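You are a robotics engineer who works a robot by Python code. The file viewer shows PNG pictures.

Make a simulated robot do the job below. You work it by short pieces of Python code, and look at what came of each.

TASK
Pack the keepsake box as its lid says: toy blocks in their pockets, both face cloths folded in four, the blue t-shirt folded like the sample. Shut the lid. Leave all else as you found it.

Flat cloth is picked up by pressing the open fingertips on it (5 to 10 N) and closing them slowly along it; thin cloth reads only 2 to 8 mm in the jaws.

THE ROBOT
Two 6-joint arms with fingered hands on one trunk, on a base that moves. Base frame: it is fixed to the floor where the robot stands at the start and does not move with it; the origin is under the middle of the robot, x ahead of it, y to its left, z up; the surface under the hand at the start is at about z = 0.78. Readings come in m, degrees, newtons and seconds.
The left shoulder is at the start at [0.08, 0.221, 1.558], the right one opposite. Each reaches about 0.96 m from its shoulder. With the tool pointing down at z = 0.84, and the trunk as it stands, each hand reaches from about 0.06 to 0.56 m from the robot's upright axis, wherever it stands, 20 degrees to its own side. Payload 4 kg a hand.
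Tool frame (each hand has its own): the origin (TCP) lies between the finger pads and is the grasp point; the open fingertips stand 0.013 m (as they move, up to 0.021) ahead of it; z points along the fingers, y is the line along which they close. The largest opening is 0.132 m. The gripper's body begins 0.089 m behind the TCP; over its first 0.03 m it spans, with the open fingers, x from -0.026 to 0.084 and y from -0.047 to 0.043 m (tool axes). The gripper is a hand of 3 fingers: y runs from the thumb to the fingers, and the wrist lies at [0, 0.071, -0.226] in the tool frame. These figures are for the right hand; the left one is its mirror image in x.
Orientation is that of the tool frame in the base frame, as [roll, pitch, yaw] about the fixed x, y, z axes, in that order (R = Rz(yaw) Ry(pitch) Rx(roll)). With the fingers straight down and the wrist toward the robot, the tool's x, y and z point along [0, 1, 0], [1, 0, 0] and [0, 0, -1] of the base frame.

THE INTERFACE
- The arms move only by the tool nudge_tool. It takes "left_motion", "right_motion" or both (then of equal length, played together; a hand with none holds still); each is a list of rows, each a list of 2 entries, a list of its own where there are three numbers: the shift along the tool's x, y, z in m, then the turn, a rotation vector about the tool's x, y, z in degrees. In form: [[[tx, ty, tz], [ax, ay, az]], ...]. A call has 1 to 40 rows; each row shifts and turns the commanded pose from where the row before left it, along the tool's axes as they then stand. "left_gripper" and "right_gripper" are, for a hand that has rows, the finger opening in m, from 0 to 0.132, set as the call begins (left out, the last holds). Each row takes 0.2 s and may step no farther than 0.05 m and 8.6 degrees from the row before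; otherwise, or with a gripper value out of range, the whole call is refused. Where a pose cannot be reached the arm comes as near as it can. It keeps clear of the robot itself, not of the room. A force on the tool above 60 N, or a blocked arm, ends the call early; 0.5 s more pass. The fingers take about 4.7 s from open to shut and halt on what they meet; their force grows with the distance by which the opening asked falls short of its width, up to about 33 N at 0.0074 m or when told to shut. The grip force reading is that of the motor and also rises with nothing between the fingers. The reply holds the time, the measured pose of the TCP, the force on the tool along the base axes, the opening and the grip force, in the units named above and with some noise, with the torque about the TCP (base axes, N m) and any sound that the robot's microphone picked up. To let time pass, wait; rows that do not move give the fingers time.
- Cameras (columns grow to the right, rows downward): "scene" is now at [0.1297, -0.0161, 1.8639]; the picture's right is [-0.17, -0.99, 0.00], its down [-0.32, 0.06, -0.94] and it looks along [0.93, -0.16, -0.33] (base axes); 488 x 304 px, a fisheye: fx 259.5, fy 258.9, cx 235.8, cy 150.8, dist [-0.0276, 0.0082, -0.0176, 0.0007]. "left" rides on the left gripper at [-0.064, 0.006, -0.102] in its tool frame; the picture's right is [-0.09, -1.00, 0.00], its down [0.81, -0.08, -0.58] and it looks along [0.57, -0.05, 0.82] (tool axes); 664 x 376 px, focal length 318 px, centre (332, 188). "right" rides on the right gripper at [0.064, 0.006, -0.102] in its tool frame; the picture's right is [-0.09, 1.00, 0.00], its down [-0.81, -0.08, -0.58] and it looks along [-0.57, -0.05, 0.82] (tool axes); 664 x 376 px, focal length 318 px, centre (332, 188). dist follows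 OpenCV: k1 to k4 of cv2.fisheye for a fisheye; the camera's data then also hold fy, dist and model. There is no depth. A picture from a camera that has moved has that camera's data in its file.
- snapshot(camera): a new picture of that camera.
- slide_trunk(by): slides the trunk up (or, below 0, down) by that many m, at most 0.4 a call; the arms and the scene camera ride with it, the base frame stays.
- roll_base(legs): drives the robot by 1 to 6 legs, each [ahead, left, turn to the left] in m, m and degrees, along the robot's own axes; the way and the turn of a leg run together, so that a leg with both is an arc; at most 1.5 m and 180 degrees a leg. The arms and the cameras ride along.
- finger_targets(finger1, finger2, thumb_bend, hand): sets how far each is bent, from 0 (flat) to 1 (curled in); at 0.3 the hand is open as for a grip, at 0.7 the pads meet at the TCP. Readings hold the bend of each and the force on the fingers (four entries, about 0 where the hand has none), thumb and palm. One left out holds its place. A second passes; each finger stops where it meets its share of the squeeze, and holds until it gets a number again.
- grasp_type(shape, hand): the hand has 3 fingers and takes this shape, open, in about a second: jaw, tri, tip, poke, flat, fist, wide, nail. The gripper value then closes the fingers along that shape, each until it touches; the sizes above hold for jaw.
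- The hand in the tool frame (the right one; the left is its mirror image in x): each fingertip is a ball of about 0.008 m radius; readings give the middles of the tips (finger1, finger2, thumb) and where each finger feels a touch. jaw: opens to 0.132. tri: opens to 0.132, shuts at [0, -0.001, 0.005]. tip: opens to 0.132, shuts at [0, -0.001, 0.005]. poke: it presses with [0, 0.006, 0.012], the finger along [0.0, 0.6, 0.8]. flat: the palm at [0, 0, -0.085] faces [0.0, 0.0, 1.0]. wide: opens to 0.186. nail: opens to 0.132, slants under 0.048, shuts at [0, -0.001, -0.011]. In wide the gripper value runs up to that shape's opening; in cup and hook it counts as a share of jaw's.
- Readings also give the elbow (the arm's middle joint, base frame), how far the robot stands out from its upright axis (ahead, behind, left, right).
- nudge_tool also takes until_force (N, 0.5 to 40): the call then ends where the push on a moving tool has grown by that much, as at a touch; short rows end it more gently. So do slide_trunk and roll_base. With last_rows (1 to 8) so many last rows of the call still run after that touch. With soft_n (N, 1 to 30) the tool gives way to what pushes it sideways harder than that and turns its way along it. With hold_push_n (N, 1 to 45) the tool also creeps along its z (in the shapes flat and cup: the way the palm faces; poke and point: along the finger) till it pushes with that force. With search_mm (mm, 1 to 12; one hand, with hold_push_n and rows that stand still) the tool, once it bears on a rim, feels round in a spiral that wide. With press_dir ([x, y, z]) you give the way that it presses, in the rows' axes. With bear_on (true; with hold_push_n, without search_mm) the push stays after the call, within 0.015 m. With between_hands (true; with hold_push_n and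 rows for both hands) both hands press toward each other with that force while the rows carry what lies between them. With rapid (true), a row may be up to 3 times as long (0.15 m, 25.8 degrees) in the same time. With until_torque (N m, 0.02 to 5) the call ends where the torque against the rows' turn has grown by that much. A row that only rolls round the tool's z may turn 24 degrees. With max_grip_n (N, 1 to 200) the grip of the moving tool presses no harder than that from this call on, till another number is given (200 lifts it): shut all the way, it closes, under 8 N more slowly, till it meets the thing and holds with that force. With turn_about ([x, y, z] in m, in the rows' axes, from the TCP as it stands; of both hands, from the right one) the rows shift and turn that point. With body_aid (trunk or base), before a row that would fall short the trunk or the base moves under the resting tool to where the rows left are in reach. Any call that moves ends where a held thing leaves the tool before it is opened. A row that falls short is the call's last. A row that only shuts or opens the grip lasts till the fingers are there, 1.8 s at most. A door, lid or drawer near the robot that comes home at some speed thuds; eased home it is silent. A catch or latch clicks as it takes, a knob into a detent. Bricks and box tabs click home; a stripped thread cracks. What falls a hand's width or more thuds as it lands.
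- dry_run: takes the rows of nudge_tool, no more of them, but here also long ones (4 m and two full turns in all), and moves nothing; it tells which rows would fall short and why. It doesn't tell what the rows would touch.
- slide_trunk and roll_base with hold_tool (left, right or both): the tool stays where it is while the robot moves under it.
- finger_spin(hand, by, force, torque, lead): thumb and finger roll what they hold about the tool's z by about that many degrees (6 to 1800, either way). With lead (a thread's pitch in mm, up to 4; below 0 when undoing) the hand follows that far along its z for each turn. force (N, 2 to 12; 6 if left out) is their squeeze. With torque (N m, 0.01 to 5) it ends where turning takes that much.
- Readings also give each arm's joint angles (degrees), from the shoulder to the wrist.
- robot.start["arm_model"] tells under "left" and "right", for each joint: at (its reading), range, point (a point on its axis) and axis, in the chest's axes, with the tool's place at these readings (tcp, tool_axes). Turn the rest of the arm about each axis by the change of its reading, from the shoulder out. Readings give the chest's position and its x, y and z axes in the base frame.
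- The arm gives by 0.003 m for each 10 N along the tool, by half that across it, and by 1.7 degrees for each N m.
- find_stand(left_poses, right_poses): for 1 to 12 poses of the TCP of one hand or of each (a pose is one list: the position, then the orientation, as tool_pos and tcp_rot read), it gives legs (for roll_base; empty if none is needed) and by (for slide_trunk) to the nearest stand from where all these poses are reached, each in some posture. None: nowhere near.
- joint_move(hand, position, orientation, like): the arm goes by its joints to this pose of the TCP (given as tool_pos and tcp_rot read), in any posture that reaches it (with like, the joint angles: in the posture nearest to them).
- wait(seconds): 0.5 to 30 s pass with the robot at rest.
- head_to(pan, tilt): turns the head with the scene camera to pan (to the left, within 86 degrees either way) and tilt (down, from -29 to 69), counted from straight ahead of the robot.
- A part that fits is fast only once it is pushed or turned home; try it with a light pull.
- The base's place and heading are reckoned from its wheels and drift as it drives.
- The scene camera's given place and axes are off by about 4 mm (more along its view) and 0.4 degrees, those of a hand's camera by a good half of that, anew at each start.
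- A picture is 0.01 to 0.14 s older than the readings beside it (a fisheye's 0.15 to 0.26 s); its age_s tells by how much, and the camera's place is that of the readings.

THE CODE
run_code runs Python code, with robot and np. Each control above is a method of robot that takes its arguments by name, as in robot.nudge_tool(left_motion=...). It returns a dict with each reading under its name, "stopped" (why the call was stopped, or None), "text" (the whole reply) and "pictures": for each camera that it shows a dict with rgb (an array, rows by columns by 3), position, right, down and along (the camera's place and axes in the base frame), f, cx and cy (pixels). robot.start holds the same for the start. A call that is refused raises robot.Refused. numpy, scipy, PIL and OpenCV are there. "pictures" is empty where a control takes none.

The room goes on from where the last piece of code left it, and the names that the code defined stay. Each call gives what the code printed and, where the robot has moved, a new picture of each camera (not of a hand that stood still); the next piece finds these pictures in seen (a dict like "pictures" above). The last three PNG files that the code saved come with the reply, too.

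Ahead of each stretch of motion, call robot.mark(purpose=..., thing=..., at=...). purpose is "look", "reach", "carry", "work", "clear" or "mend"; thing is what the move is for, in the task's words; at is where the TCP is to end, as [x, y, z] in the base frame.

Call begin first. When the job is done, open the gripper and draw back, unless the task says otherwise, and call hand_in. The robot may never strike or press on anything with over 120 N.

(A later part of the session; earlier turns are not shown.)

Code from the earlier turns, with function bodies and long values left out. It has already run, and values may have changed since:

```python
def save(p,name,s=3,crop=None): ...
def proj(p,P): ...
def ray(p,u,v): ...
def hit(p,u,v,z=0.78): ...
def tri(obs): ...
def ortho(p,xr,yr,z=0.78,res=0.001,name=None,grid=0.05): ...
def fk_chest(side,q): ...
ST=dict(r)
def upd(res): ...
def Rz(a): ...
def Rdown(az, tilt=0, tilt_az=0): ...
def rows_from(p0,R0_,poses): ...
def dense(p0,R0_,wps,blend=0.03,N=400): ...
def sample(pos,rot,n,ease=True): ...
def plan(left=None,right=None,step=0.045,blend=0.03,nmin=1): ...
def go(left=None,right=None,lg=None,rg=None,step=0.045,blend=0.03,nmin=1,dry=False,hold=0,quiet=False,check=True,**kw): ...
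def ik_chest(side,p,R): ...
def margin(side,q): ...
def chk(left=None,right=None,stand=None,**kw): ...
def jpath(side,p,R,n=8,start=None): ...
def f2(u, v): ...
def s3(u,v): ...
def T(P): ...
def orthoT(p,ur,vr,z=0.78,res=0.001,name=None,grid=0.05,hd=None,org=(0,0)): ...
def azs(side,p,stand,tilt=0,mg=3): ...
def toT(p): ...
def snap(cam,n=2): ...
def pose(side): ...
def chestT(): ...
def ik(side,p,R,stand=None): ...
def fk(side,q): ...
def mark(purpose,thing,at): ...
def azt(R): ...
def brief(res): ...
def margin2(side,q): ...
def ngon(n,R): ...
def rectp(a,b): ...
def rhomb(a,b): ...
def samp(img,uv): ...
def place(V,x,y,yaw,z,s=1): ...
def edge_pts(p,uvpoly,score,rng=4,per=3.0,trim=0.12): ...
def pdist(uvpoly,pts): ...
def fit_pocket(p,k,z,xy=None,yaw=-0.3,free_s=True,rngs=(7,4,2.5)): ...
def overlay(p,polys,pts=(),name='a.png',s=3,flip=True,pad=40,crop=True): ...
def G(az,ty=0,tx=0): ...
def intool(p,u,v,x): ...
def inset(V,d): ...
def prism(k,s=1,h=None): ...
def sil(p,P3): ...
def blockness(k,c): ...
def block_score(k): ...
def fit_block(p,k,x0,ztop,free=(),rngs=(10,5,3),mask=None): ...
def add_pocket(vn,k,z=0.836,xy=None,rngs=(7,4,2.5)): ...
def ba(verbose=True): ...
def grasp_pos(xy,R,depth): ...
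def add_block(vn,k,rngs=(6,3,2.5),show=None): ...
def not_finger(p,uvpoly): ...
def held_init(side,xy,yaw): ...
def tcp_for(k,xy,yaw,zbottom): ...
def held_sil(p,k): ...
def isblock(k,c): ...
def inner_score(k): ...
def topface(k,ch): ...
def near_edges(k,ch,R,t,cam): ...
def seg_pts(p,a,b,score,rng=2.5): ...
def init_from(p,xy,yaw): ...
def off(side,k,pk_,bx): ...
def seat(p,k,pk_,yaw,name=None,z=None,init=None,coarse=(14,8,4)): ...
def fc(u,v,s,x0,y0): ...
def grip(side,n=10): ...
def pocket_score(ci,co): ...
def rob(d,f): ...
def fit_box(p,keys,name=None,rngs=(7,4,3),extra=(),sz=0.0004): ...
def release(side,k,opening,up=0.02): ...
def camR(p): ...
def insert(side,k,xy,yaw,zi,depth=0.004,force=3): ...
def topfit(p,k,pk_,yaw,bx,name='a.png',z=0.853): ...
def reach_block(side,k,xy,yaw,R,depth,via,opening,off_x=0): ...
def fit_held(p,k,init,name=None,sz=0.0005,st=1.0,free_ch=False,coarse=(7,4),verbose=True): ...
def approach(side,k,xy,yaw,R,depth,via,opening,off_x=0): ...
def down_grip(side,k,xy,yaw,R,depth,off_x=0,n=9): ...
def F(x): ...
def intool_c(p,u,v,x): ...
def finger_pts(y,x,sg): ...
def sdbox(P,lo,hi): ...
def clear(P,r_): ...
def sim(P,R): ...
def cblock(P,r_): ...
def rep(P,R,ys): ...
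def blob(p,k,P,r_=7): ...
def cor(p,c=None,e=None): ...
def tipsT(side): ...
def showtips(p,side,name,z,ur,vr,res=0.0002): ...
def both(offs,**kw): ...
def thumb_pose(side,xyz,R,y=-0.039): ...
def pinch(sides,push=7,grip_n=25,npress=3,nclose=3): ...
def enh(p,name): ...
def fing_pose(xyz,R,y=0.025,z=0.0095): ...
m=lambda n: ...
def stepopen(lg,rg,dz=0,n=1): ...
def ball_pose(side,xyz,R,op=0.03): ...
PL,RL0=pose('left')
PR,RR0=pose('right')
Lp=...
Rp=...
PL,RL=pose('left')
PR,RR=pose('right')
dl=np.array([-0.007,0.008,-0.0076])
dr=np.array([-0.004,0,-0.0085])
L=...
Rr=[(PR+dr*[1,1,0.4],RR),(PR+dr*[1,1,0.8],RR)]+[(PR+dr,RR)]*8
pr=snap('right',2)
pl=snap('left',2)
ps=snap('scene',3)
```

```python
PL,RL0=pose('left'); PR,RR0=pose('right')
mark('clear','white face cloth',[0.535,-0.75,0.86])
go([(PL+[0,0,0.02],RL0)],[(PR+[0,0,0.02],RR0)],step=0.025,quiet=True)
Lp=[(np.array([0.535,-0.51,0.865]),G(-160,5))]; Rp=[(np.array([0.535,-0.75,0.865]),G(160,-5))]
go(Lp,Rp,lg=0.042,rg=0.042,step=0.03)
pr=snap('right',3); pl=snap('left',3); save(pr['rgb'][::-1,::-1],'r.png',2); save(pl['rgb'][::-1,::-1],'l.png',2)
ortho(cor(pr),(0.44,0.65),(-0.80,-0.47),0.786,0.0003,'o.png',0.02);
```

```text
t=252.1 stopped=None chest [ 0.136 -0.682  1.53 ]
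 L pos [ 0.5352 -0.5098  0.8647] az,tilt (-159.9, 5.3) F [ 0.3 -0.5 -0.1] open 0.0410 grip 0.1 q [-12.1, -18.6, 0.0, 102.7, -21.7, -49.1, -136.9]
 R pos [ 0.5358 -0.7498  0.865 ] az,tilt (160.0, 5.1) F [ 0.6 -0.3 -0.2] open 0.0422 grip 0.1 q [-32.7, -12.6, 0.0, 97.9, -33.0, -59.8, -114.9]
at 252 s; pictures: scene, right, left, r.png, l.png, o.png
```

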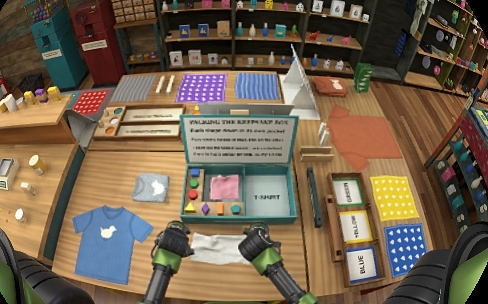

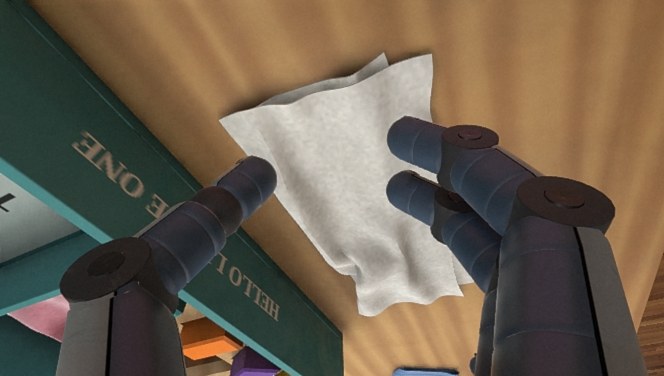

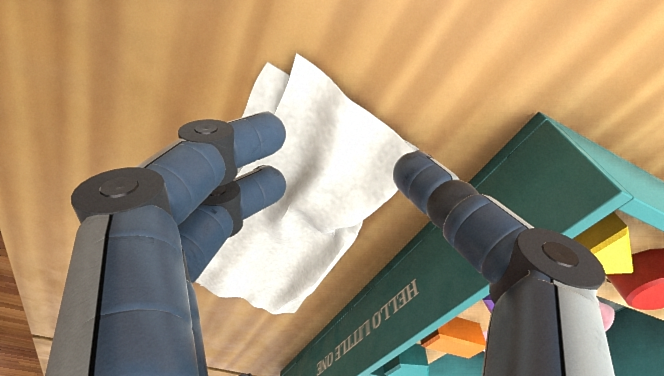

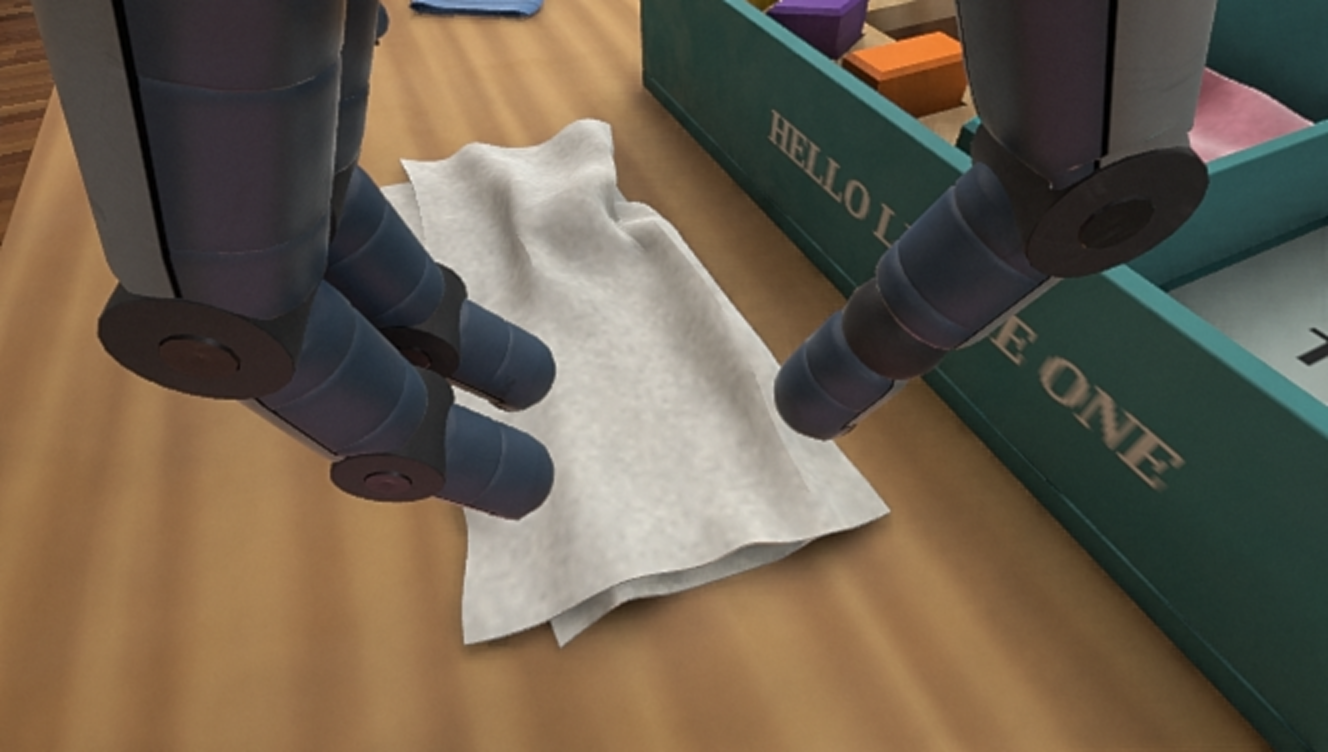

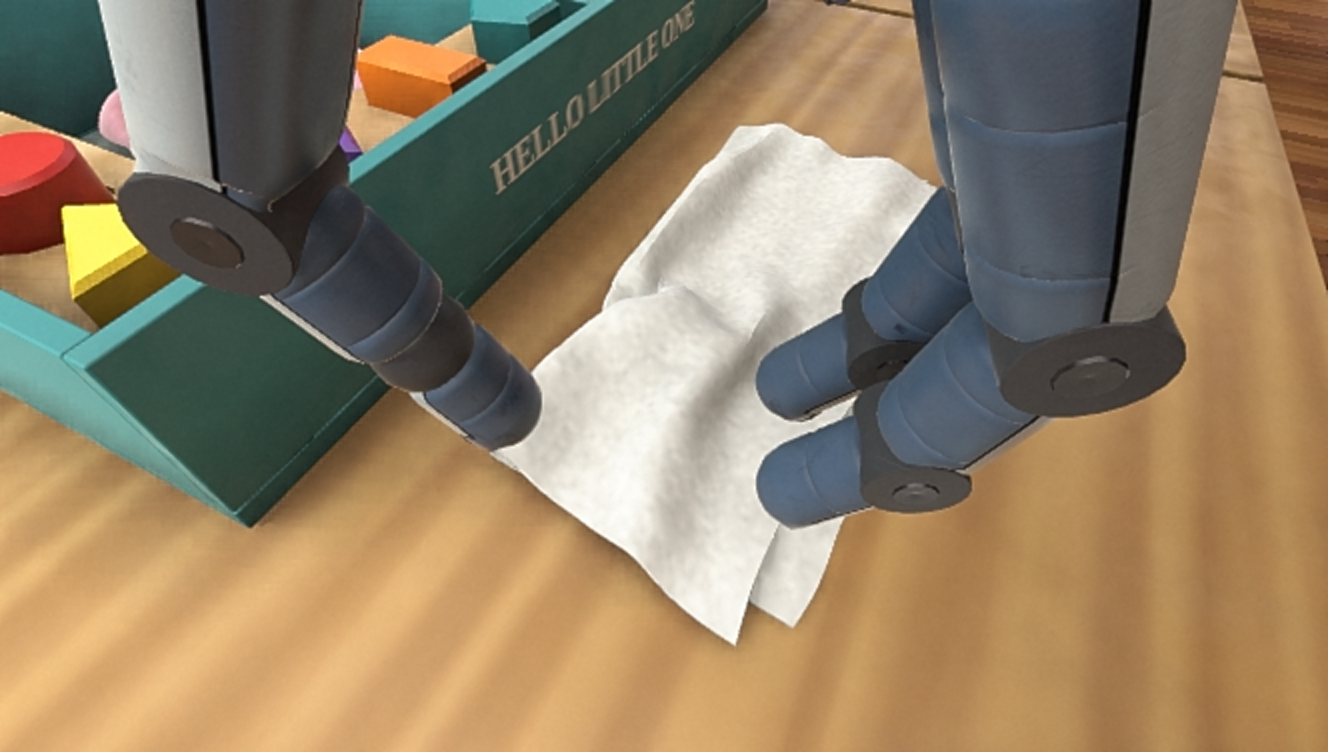

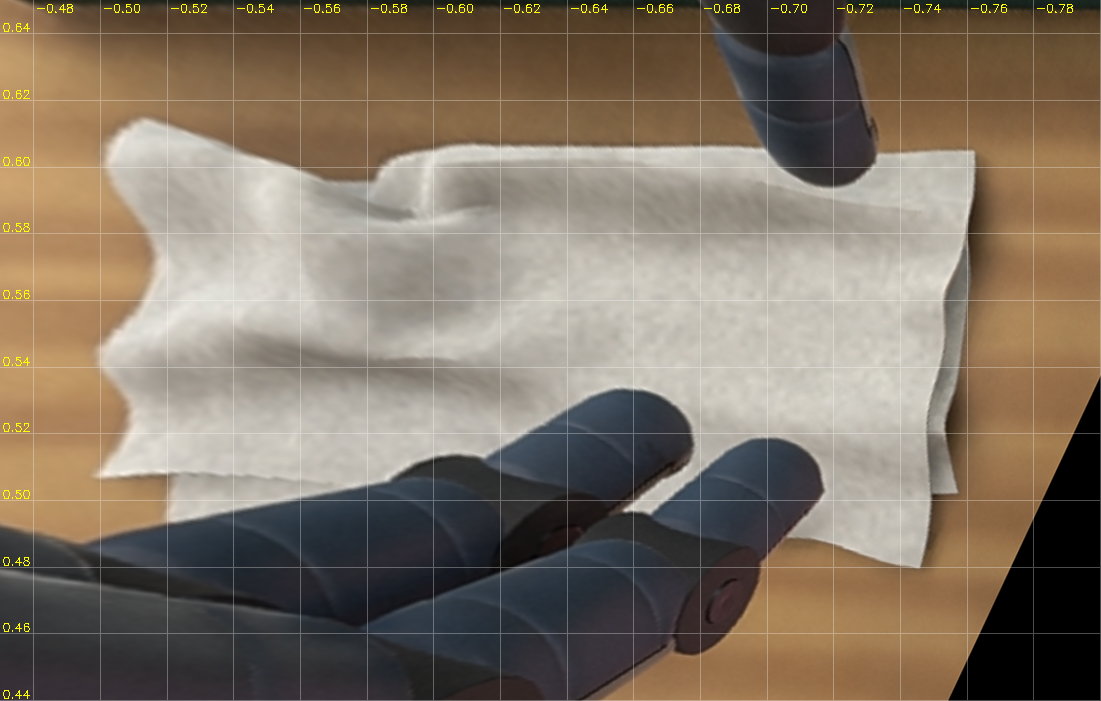

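```python
cr,cl=cor(pr),cor(pl)
print('TL',tri([(cr,*f2(400,159)),(cl,*f2(736,646))]))
print('LL',hit(cl,*f2(793,628),0.783),'TR',hit(cr,*f2(464,644),0.784),'LR',hit(cr,*f2(561,647),0.783),'FR',hit(cr,*f2(890,511),0.786))
RL=G(-162,18,8); RR=G(165,-18,8)
Lp=[ball_pose('left',(0.514,-0.5095,0.812),RL,0.042),ball_pose('left',(0.514,-0.5095,0.797),RL,0.042)]
Rp=[ball_pose('right',(0.486,-0.739,0.812),RR,0.042),ball_pose('right',(0.486,-0.739,0.797),RR,0.042)]
mark('mend','white face cloth',Lp[-1][0])
go(Lp,Rp,step=0.02,blend=0.01)
print(tipsT('left').round(4),tipsT('right').round(4))
pr=snap('right',2); pl=snap('left',2)
showtips(pl,'left','l.png',0.784,(0.46,0.58),(-0.60,-0.48)); showtips(pr,'right','r.png',0.784,(0.45,0.57),(-0.78,-0.66))
```

```text
TL (array([ 0.50585913, -0.50057402,  0.78681538]), [0.0011373379768630787, 0.001137337976863054])
LL [ 0.49236722 -0.5131747   0.783     ] TR [ 0.47936169 -0.7449737   0.784     ] LR [ 0.50241206 -0.7563376   0.783     ] FR [ 0.60480359 -0.76223477  0.786     ]
t=253.7 stopped=None chest [ 0.136 -0.683  1.53 ]
 L pos [ 0.5431 -0.5107  0.8094] az,tilt (-162.1, 19.3) F [ 1.2 -0.4  1.7] open 0.0409 grip 0.1 q [-4.2, -20.6, 0.0, 90.4, -10.7, -19.4, -144.3]
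 R pos [ 0.5151 -0.7366  0.8093] az,tilt (165.0, 19.7) F [ 0.3 -0.9 -0.1] open 0.0420 grip 0.0 q [-34.1, -19.1, 0.0, 89.3, -47.6, -33.2, -93.1]
[[ 0.5133 -0.5099  0.7963]
 [ 0.5196 -0.5321  0.8034]
 [ 0.5726 -0.5024  0.8098]] [[ 0.4864 -0.7388  0.7957]
 [ 0.4908 -0.7164  0.8046]
 [ 0.5441 -0.7434  0.8095]]
at 254 s; pictures: scene, right, left, l.png, r.png
```

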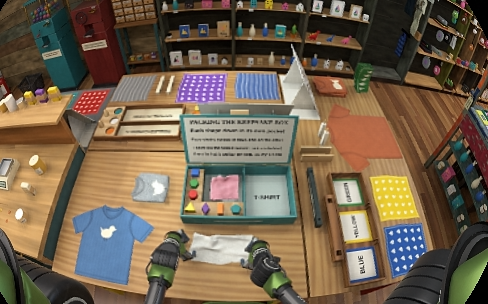

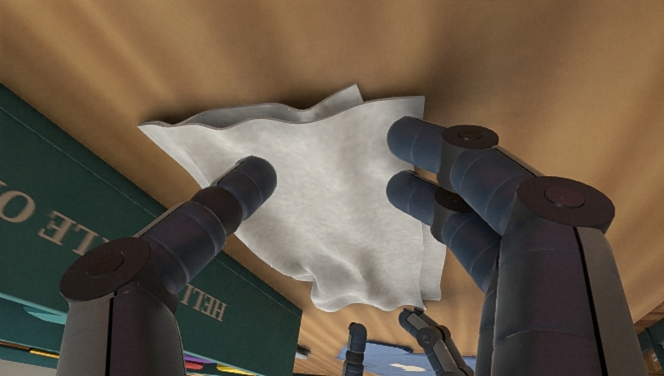

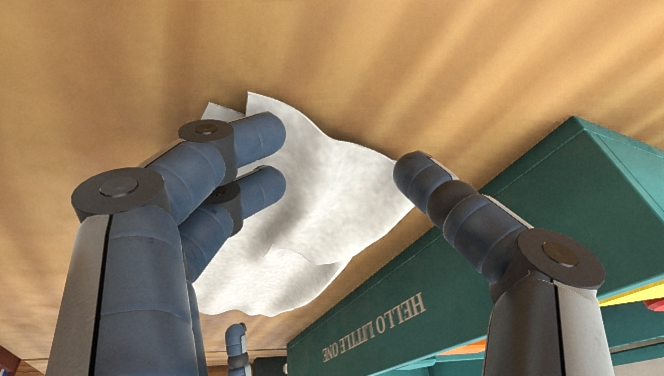

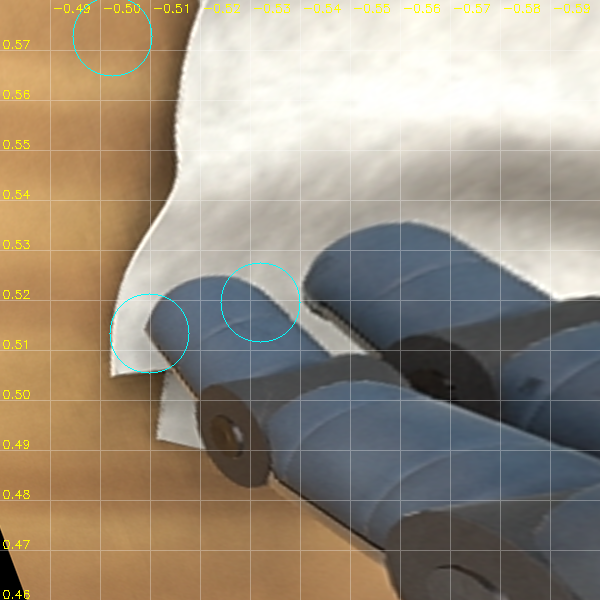

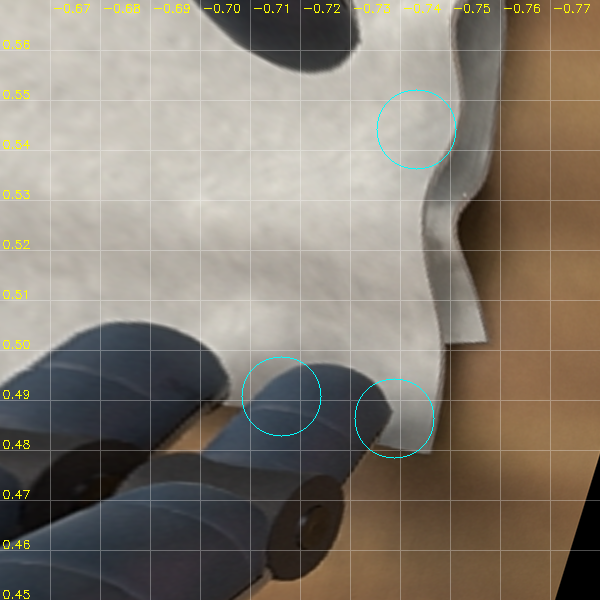

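```python
PL,RL=pose('left'); PR,RR=pose('right')
dl=np.array([-0.001,0.0035,-0.0066]); dr=np.array([0,0,-0.0068])
sl=np.array([-0.015,-0.002,0]); sr=np.array([0.012,-0.007,0])
L=[(PL+dl*[1,1,0.5],RL),(PL+dl,RL),(PL+dl,RL)]+[(PL+dl+sl*k/3,RL) for k in range(1,4)]+[(PL+dl+sl,RL),(PL+dl+sl+[0,0,0.012],RL),(PL+dl+sl+[0,0,0.035],RL)]
Rr=[(PR+dr*0.5,RR),(PR+dr,RR),(PR+dr,RR)]+[(PR+dr+sr*k/3,RR) for k in range(1,4)]+[(PR+dr+sr,RR),(PR+dr+sr+[0,0,0.012],RR),(PR+dr+sr+[0,0,0.035],RR)]
brief(upd(robot.nudge_tool(left_motion=rows_from(PL,RL,L),right_motion=rows_from(PR,RR,Rr))))
pr=snap('right',2); pl=snap('left',2); save(pr['rgb'][::-1,::-1],'r.png',2); save(pl['rgb'][::-1,::-1],'l.png',2)
ps=snap('scene',3); ortho(cor(ps),(0.40,0.68),(-0.82,-0.42),0.785,0.0004,'o.png',0.02);
```

```text
t=256.2 stopped=None chest [ 0.136 -0.683  1.53 ]
 L pos [ 0.5268 -0.5085  0.8373] az,tilt (-162.1, 19.4) F [ 0.9 -0.3  0.1] open 0.0405 grip 0.0 q [-3.9, -24.6, 0.0, 98.2, -8.6, -23.0, -146.6]
 R pos [ 0.5264 -0.7438  0.8373] az,tilt (165.0, 19.7) F [-0.3 -0.8 -0.5] open 0.0420 grip 0.1 q [-31.0, -19.9, 0.0, 95.0, -40.4, -34.7, -103.0]
at 256 s; pictures: scene, right, left, r.png, l.png, o.png
```

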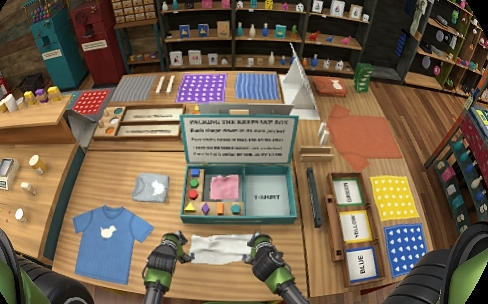

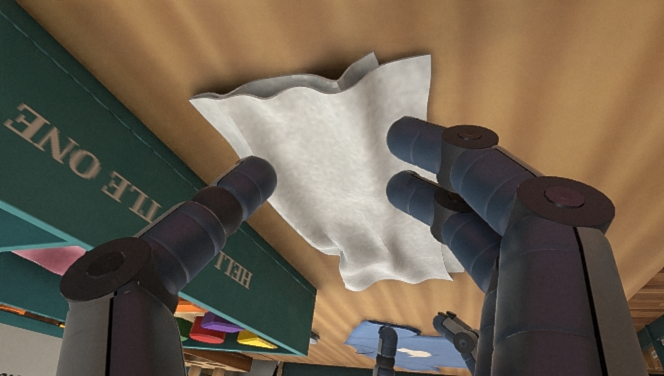

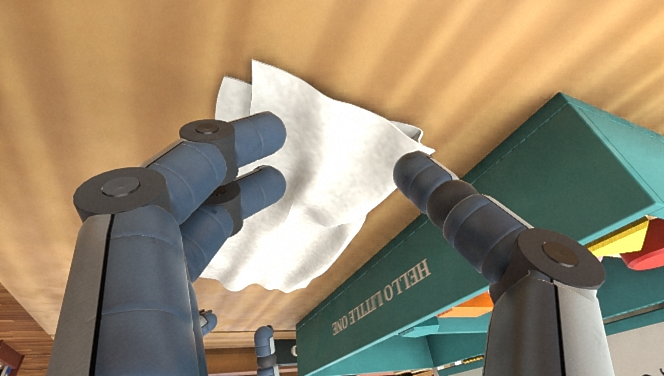

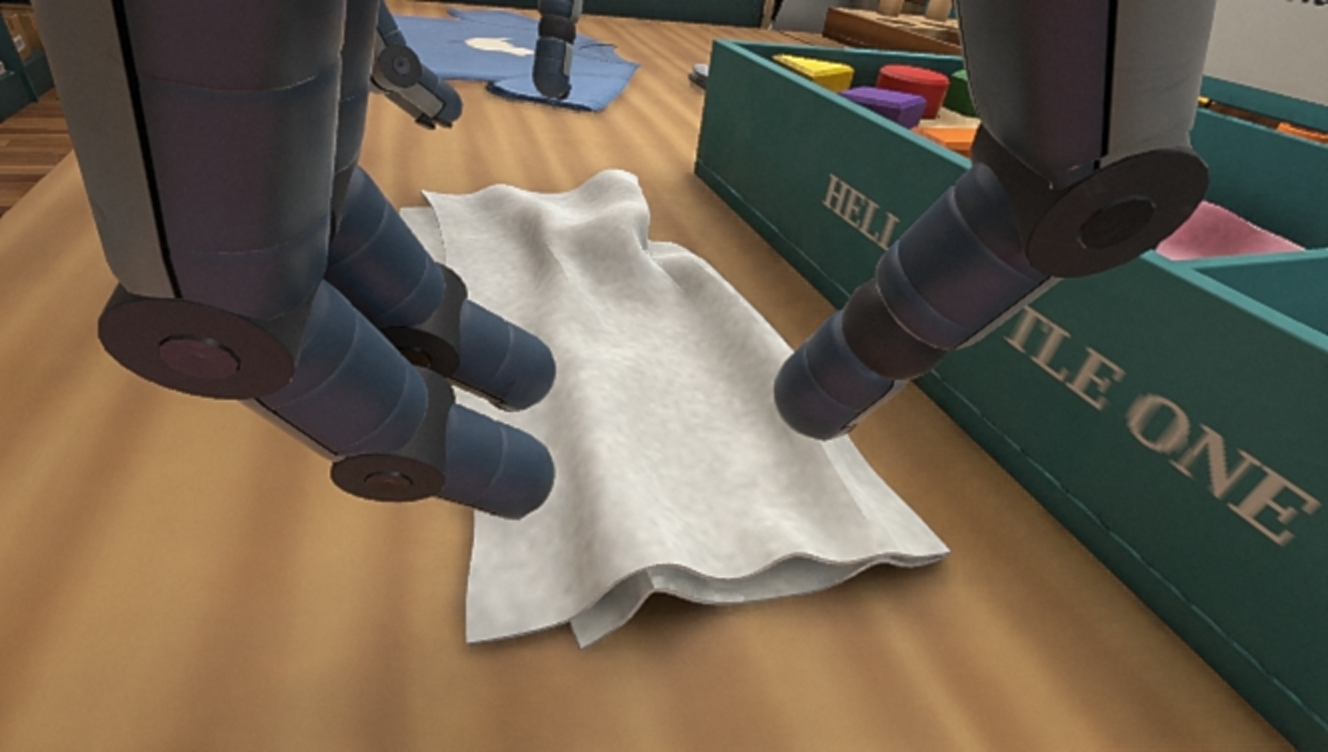

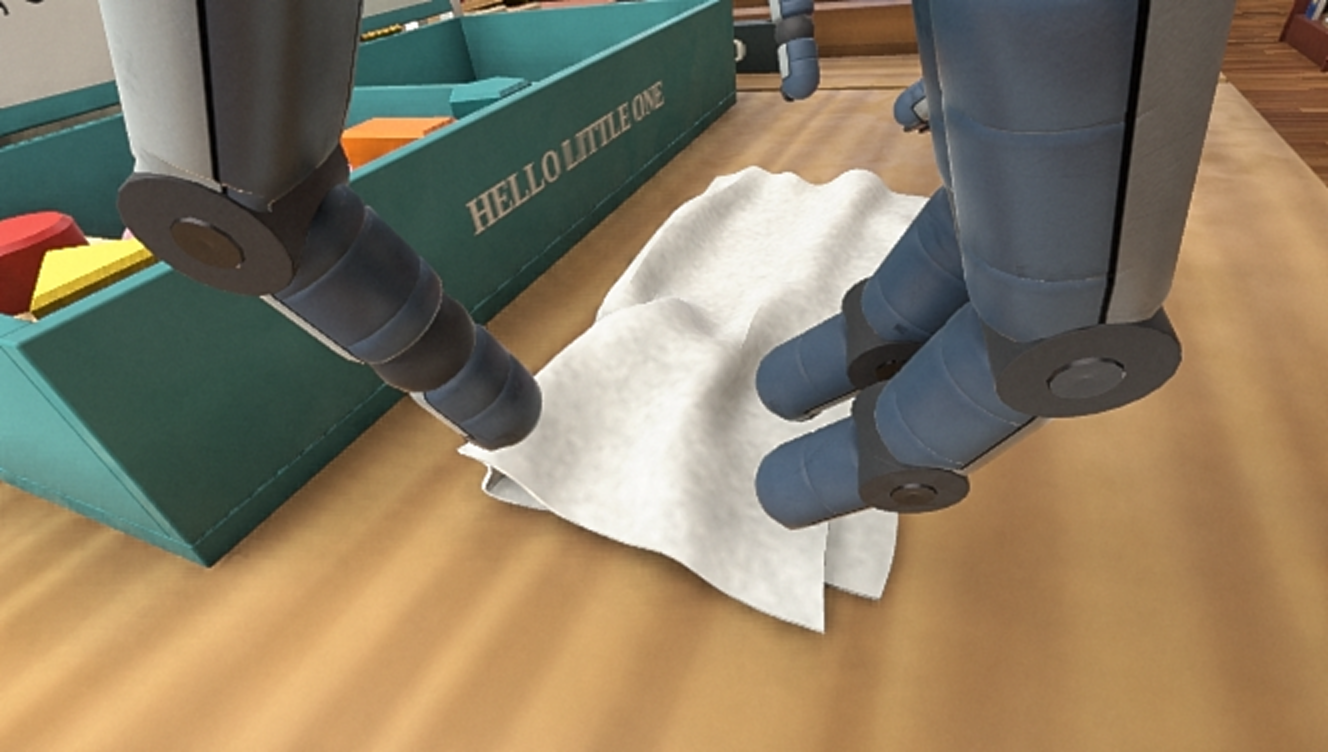

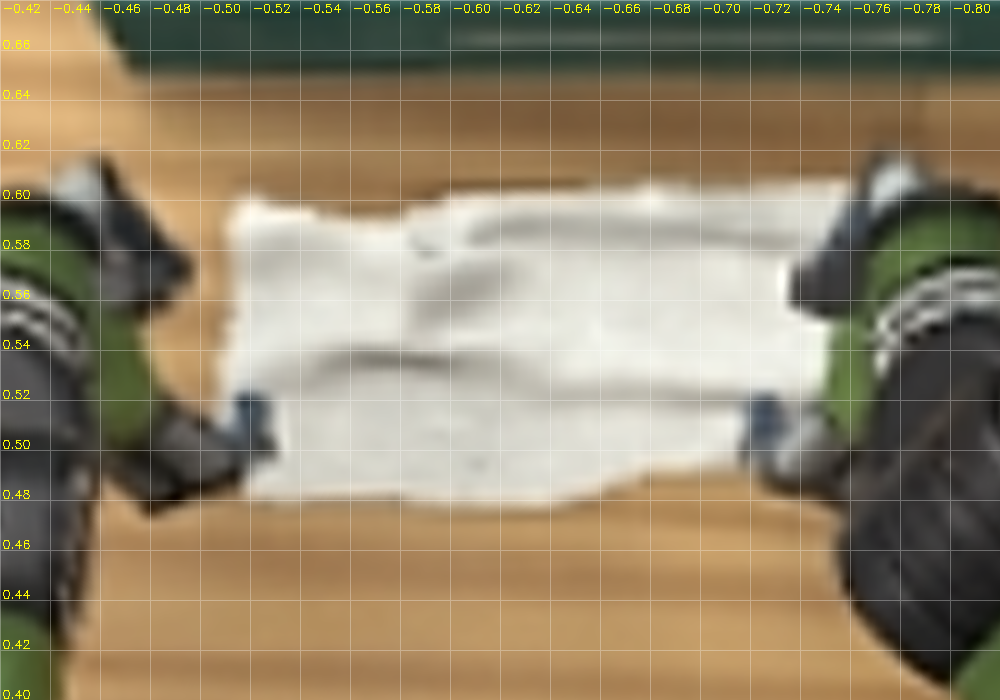

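```python
cr,cl=cor(pr),cor(pl)
print('TL',tri([(cr,*f2(421,191)),(cl,*f2(824,631))])[0],'LL',tri([(cr,*f2(400,209)),(cl,*f2(880,599))])[0],'TR',hit(cr,*f2(468,642),0.784),'LR',hit(cr,*f2(581,647),0.783),'FR',hit(cr,*f2(949,552),0.786),'FL',hit(cl,*f2(482,488),0.786))
pW=np.array([0.544,-0.628,0.7995])
Rp=[(pW+[0,-0.02,0.035],G(100,-3)),(pW+[0,0,0.02],G(92,0,-1)),(pW,G(92,0,-1))]
chk(right=Rp+[(pW+[0,0,0.05],G(93)),(pW+[0.005,0,0.11],G(102)),(pW+[0.02,0,0.155],G(130)),(np.array([0.60,-0.638,0.965]),G(180))],step=0.03)
Lp=[(np.array([0.57,-0.46,0.88]),G(-152,20)),(np.array([0.59,-0.42,0.92]),G(-150,30))]
chk(Lp); chk(Lp,stand=(0.137,-0.682,0.5,1.42))
go(Lp,Rp[:2],dry=True);
```

```text
TL [ 0.49069941 -0.50353862  0.78473149] LL [ 0.48050764 -0.51739171  0.7814604 ] TR [ 0.4872919  -0.75139758  0.784     ] LR [ 0.50955639 -0.75831417  0.783     ] FR [ 0.60587042 -0.76060272  0.786     ] FL [ 0.58878612 -0.51498706  0.786     ]
right margins [47, 49, 51, 53, 51, 45, 40, 35, 30, 26, 23, 19, 16, 15, 16, 16, 11, 7, 5, 5, 6, 8, 10, 12, 15, 18, 22, 25, 28, 32, 35, 38, 40, 36, 33] end [ -40.    5.    0.   96.  -26.  -70. -138.]
left margins [21, 18, 13, 5, 1] end [  21.  -15.    0.  104.   23.  -45. -170.]
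left margins [20, 19, 16, 11, 10] end [  21.  -14.    0.  122.   18.  -63. -162.]
11 rows: every row is in reach
left fingertips at the last pose, as now bent (base frame): [[0.668, -0.228, 0.908], [0.684, -0.241, 0.921], [0.715, -0.19, 0.916]]
right fingertips at the last pose, as now bent (base frame): [[0.694, -0.4, 0.815], [0.717, -0.391, 0.815], [0.726, -0.451, 0.815]]
at 256 s; pictures: scene
```

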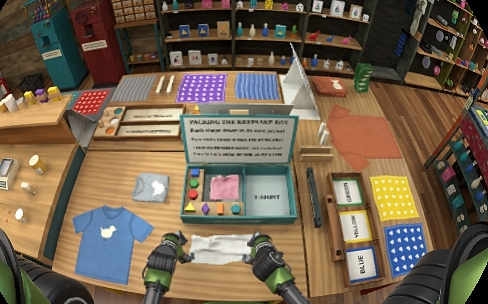

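```python
Lp=[(np.array([0.575,-0.45,0.885]),G(-152,20)),(np.array([0.59,-0.42,0.92]),G(-146,28))]
mark('reach','white face cloth',pW)
go(Lp,Rp[:2],step=0.03,blend=0.015)
go(right=Rp[2:],step=0.012)
pinch(['right'],push=8)
pr=snap('right',2); save(pr['rgb'][::-1,::-1],'r.png',2)
pl=snap('left',2); save(pl['rgb'][::-1,::-1],'l.png',2)
```

```text
t=259.7 stopped=None chest [ 0.137 -0.681  1.53 ]
 L pos [ 0.5906 -0.4197  0.9191] az,tilt (-145.9, 28.0) F [ 1.1 -0.2  1.9] open 0.0405 grip 0.0 q [19.1, -16.3, 0.0, 105.9, 15.3, -44.3, -161.3]
 R pos [ 0.5443 -0.6278  0.8191] az,tilt (92.1, 0.8) F [ 0.7 -0.4 -0.2] open 0.0420 grip 0.0 q [-46.3, 19.1, 0.0, 52.8, -27.4, -100.4, -43.7]
t=260.7 stopped=None chest [ 0.137 -0.681  1.53 ]
 L pos [ 0.5906 -0.4196  0.919 ] az,tilt (-145.9, 27.9) F [ 0.9 -0.2  1.7] open 0.0405 grip 0.1 q [19.1, -16.3, 0.0, 105.9, 15.2, -44.3, -161.3]
 R pos [ 0.5441 -0.6279  0.7995] az,tilt (91.9, 1.3) F [ 0.8 -0.5 -0.1] open 0.0420 grip 0.1 q [-46.1, 20.9, 0.0, 46.5, -26.7, -96.0, -41.6]
t=261.9 stopped=None chest [ 0.136 -0.682  1.53 ]
 L pos [ 0.5901 -0.4197  0.9191] az,tilt (-145.9, 27.9) F [ 0.9 -0.3  1.6] open 0.0405 grip 0.1 q [19.0, -16.2, 0.0, 105.7, 15.2, -44.3, -161.3]
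 R pos [ 0.5445 -0.6271  0.7954] az,tilt (91.9, 1.0) F [-1. -2. 14.] open 0.0424 grip 0.1 q [-46.2, 22.2, 0.0, 43.6, -26.8, -94.7, -40.8]
t=264.8 stopped=None chest [ 0.136 -0.681  1.53 ]
 L pos [ 0.59   -0.4196  0.9192] az,tilt (-145.9, 27.9) F [0.8 0.2 1.4] open 0.0405 grip 0.1 q [19.0, -16.3, 0.0, 105.9, 15.2, -44.3, -161.3]
 R pos [ 0.544  -0.627   0.7933] az,tilt (91.9, 1.2) F [ 0.5 -0.7  7.2] open 0.0097 grip 25.0 q [-46.2, 22.1, 0.0, 43.3, -26.7, -94.3, -40.6]
right [[0.0118, -0.0047, 0.0021], [-0.0117, -0.0047, 0.0013], [-0.0003, -0.0191, 0.0006]] [0.75, 0.75, 0.61]
at 265 s; pictures: scene, right, left, r.png, l.png
```

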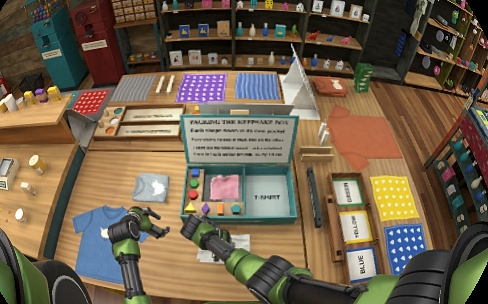

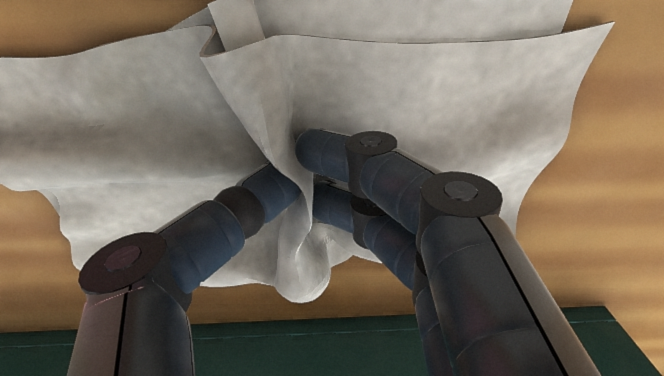

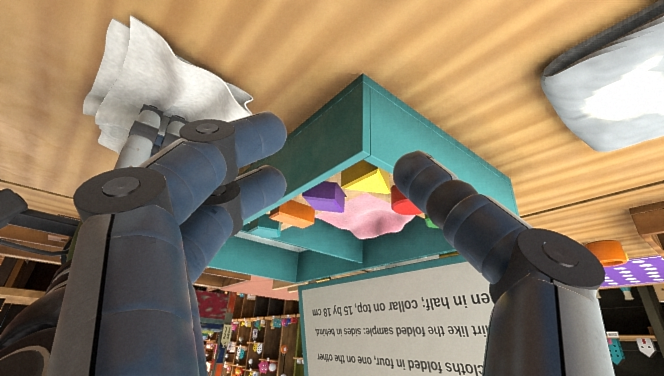

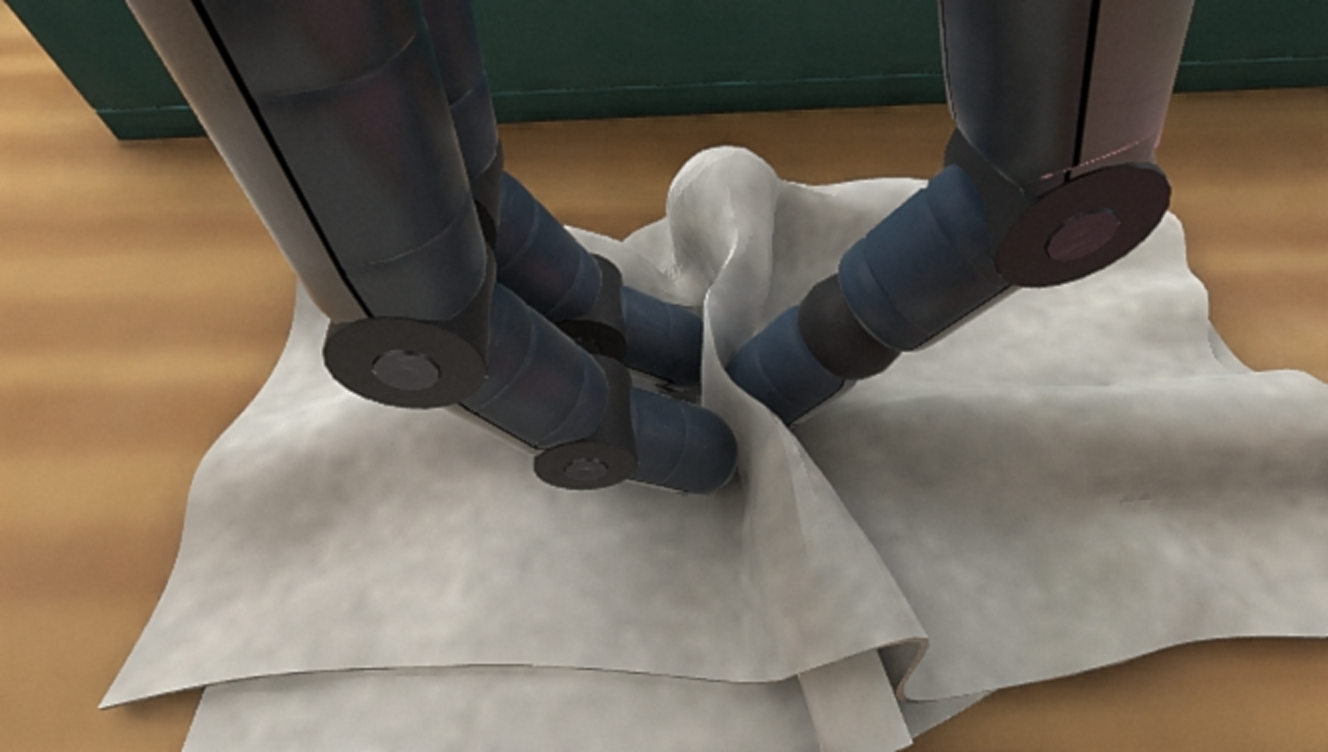

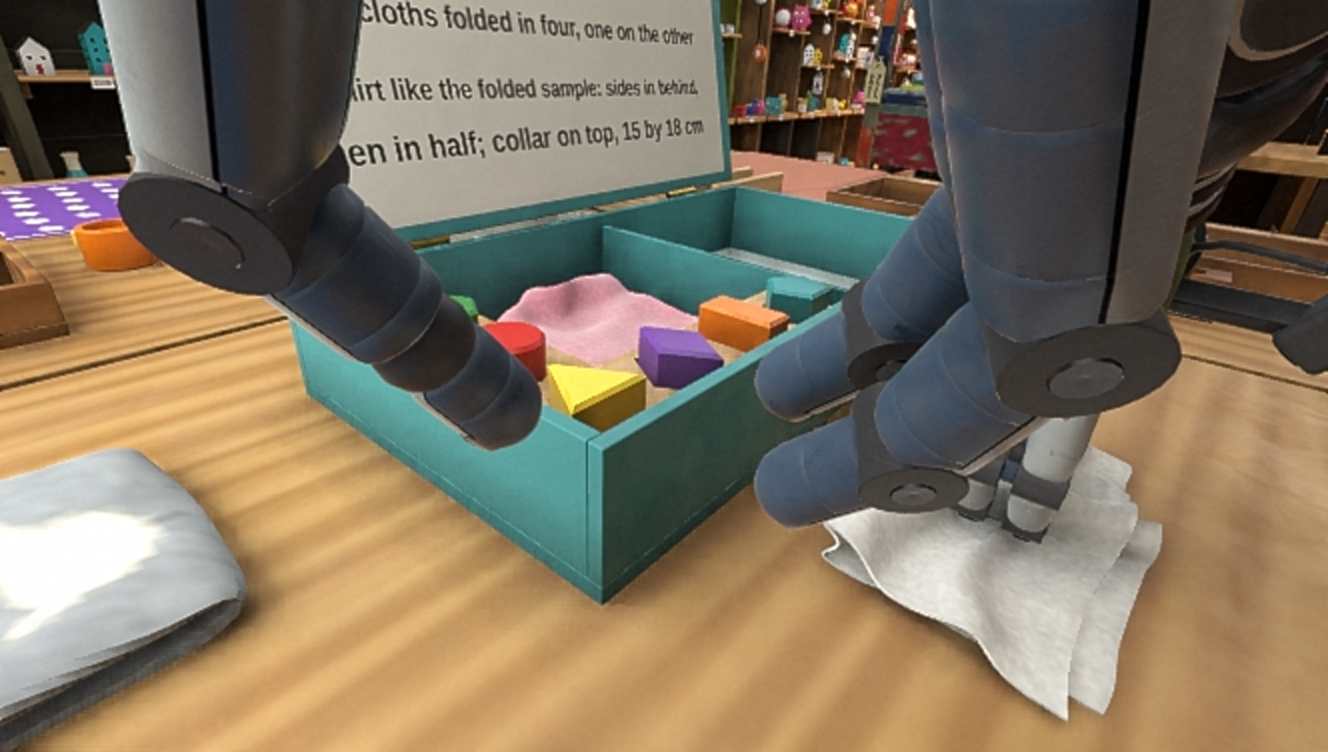

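```python
P,R=pose('right')
path=[(P+[0,0,0.055],G(93)),(P+[0.005,0,0.115],G(102)),(P+[0.02,0,0.16],G(130)),(np.array([0.585,-0.638,0.965]),G(180))]
mark('carry','white face cloth',path[-1][0])
go(right=path,step=0.02)
res=upd(robot.slide_trunk(by=-0.11,hold_tool='both')); brief(res)
print(ST['right_fingertips'])
pr=snap('right',2); save(pr['rgb'][::-1,::-1],'r.png',2)
pl=snap('left',2); save(pl['rgb'][::-1,::-1],'l.png',2)
```

```text
t=271.3 stopped=None chest [ 0.137 -0.682  1.53 ]
 L pos [ 0.5905 -0.4199  0.919 ] az,tilt (-145.9, 27.9) F [ 1.5 -0.4  1.8] open 0.0405 grip 0.0 q [19.0, -16.3, 0.0, 105.9, 15.2, -44.3, -161.3]
 R pos [ 0.585  -0.6387  0.9622] az,tilt (-180.0, 0.2) F [ 0.3 -0.2 -0.3] open 0.0078 grip 25.1 q [-41.3, 2.5, 0.0, 99.0, -26.6, -71.3, -136.6]
t=273.6 stopped=None chest [ 0.137 -0.682  1.422]
 L pos [ 0.5906 -0.4196  0.9203] az,tilt (-145.9, 27.9) F [ 2.  -0.8  2. ] open 0.0405 grip 0.1 q [19.1, -15.5, 0.0, 123.7, 12.0, -62.3, -155.9]
 R pos [ 0.5852 -0.6389  0.9633] az,tilt (-180.0, 0.2) F [ 0.9 -1.3  0.2] open 0.0078 grip 24.4 q [-41.5, 6.7, 0.0, 112.9, -25.5, -87.7, -144.7]
[[0.0124, -0.0059, 0.0038], [-0.0125, -0.0038, 0.003], [-0.0003, -0.0191, 0.0006]]
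at 274 s; pictures: scene, right, r.png, l.png
```

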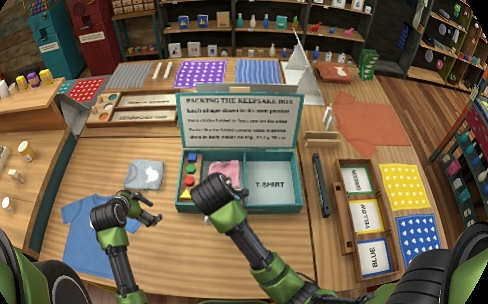

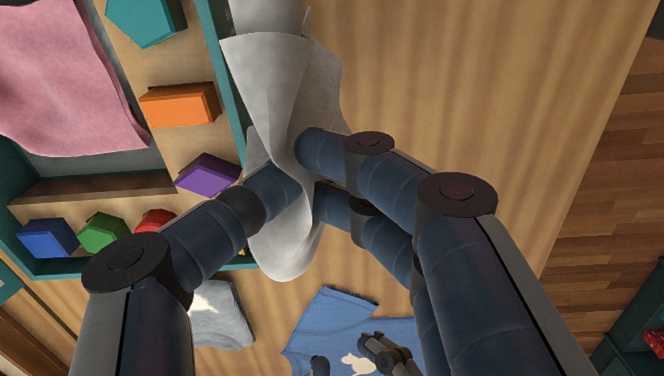

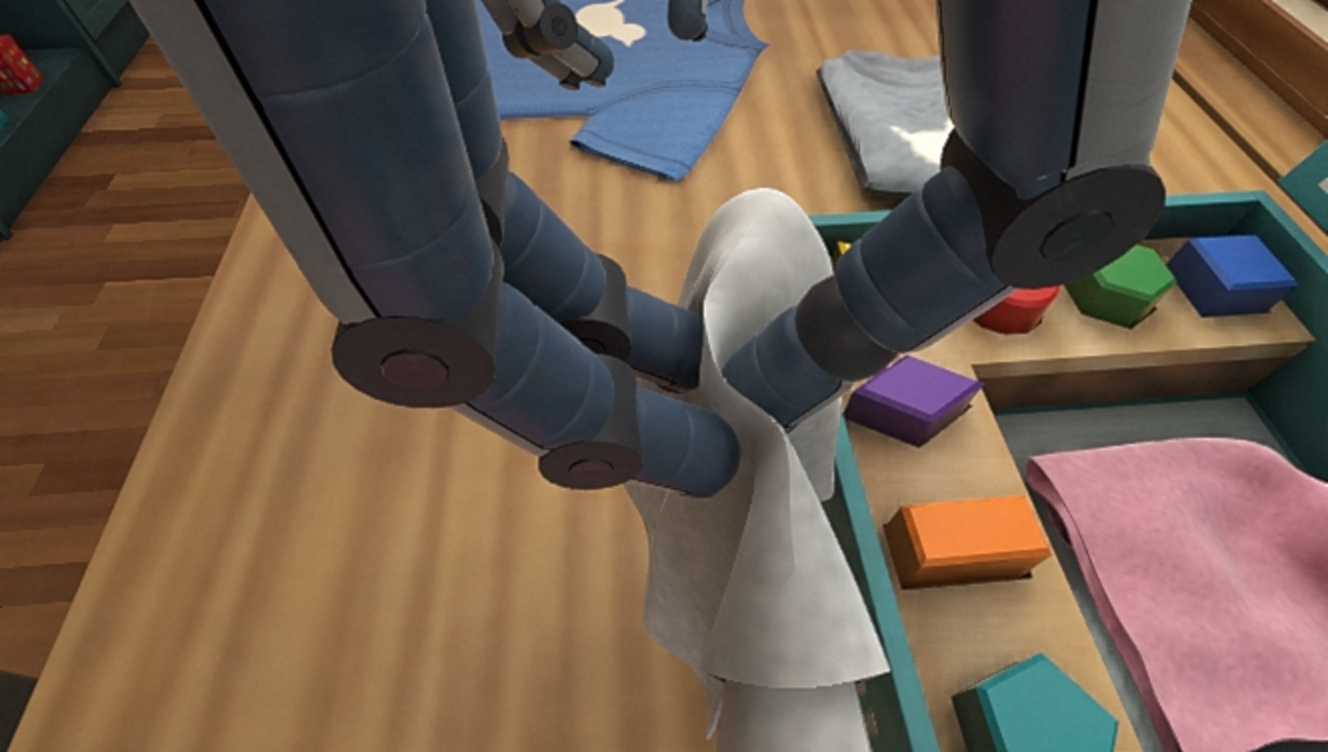

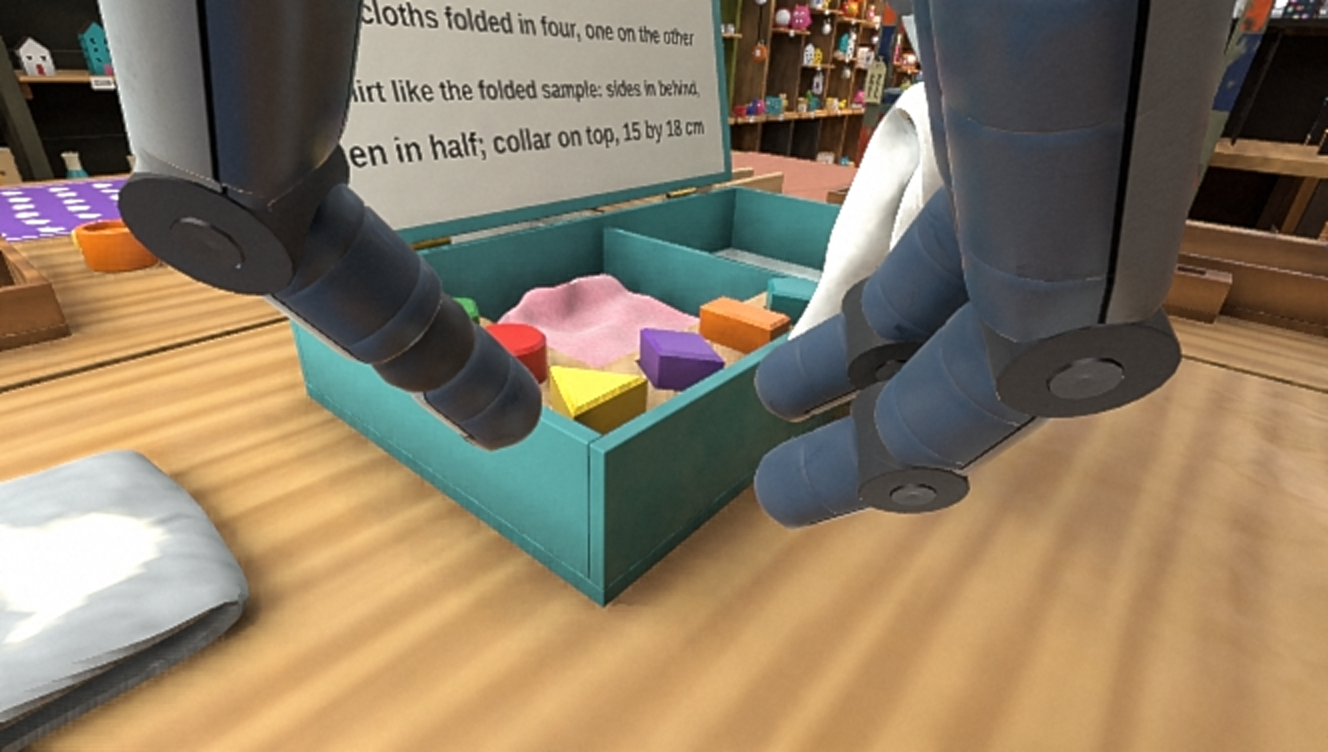

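```python
Rp=[(np.array([0.63,-0.638,0.945]),G(180,0,2)),(np.array([0.69,-0.638,0.925]),G(180,0,8)),(np.array([0.768,-0.638,0.885]),G(180,0,20))]
mark('carry','white face cloth',[0.842,-0.638,0.825])
go(right=Rp,step=0.018)
pr=snap('right',2); save(pr['rgb'][::-1,::-1],'r.png',2)
pl=snap('left',2); save(pl['rgb'][::-1,::-1],'l.png',4,(220,20,480,230))
```

```text
t=276.9 stopped=None chest [ 0.137 -0.682  1.422]
 L pos [ 0.5905 -0.4195  0.9197] az,tilt (-145.9, 27.9) F [ 2.1 -0.8  2.2] open 0.0405 grip 0.0 q [19.1, -15.6, 0.0, 123.7, 12.0, -62.3, -156.0]
 R pos [ 0.7679 -0.6373  0.8849] az,tilt (-180.0, 20.1) F [-0.6 -0.3 -0.6] open 0.0078 grip 25.2 q [-32.8, 16.1, 0.0, 80.5, -39.0, -48.0, -133.4]
at 277 s; pictures: scene, right, r.png, l.png
```

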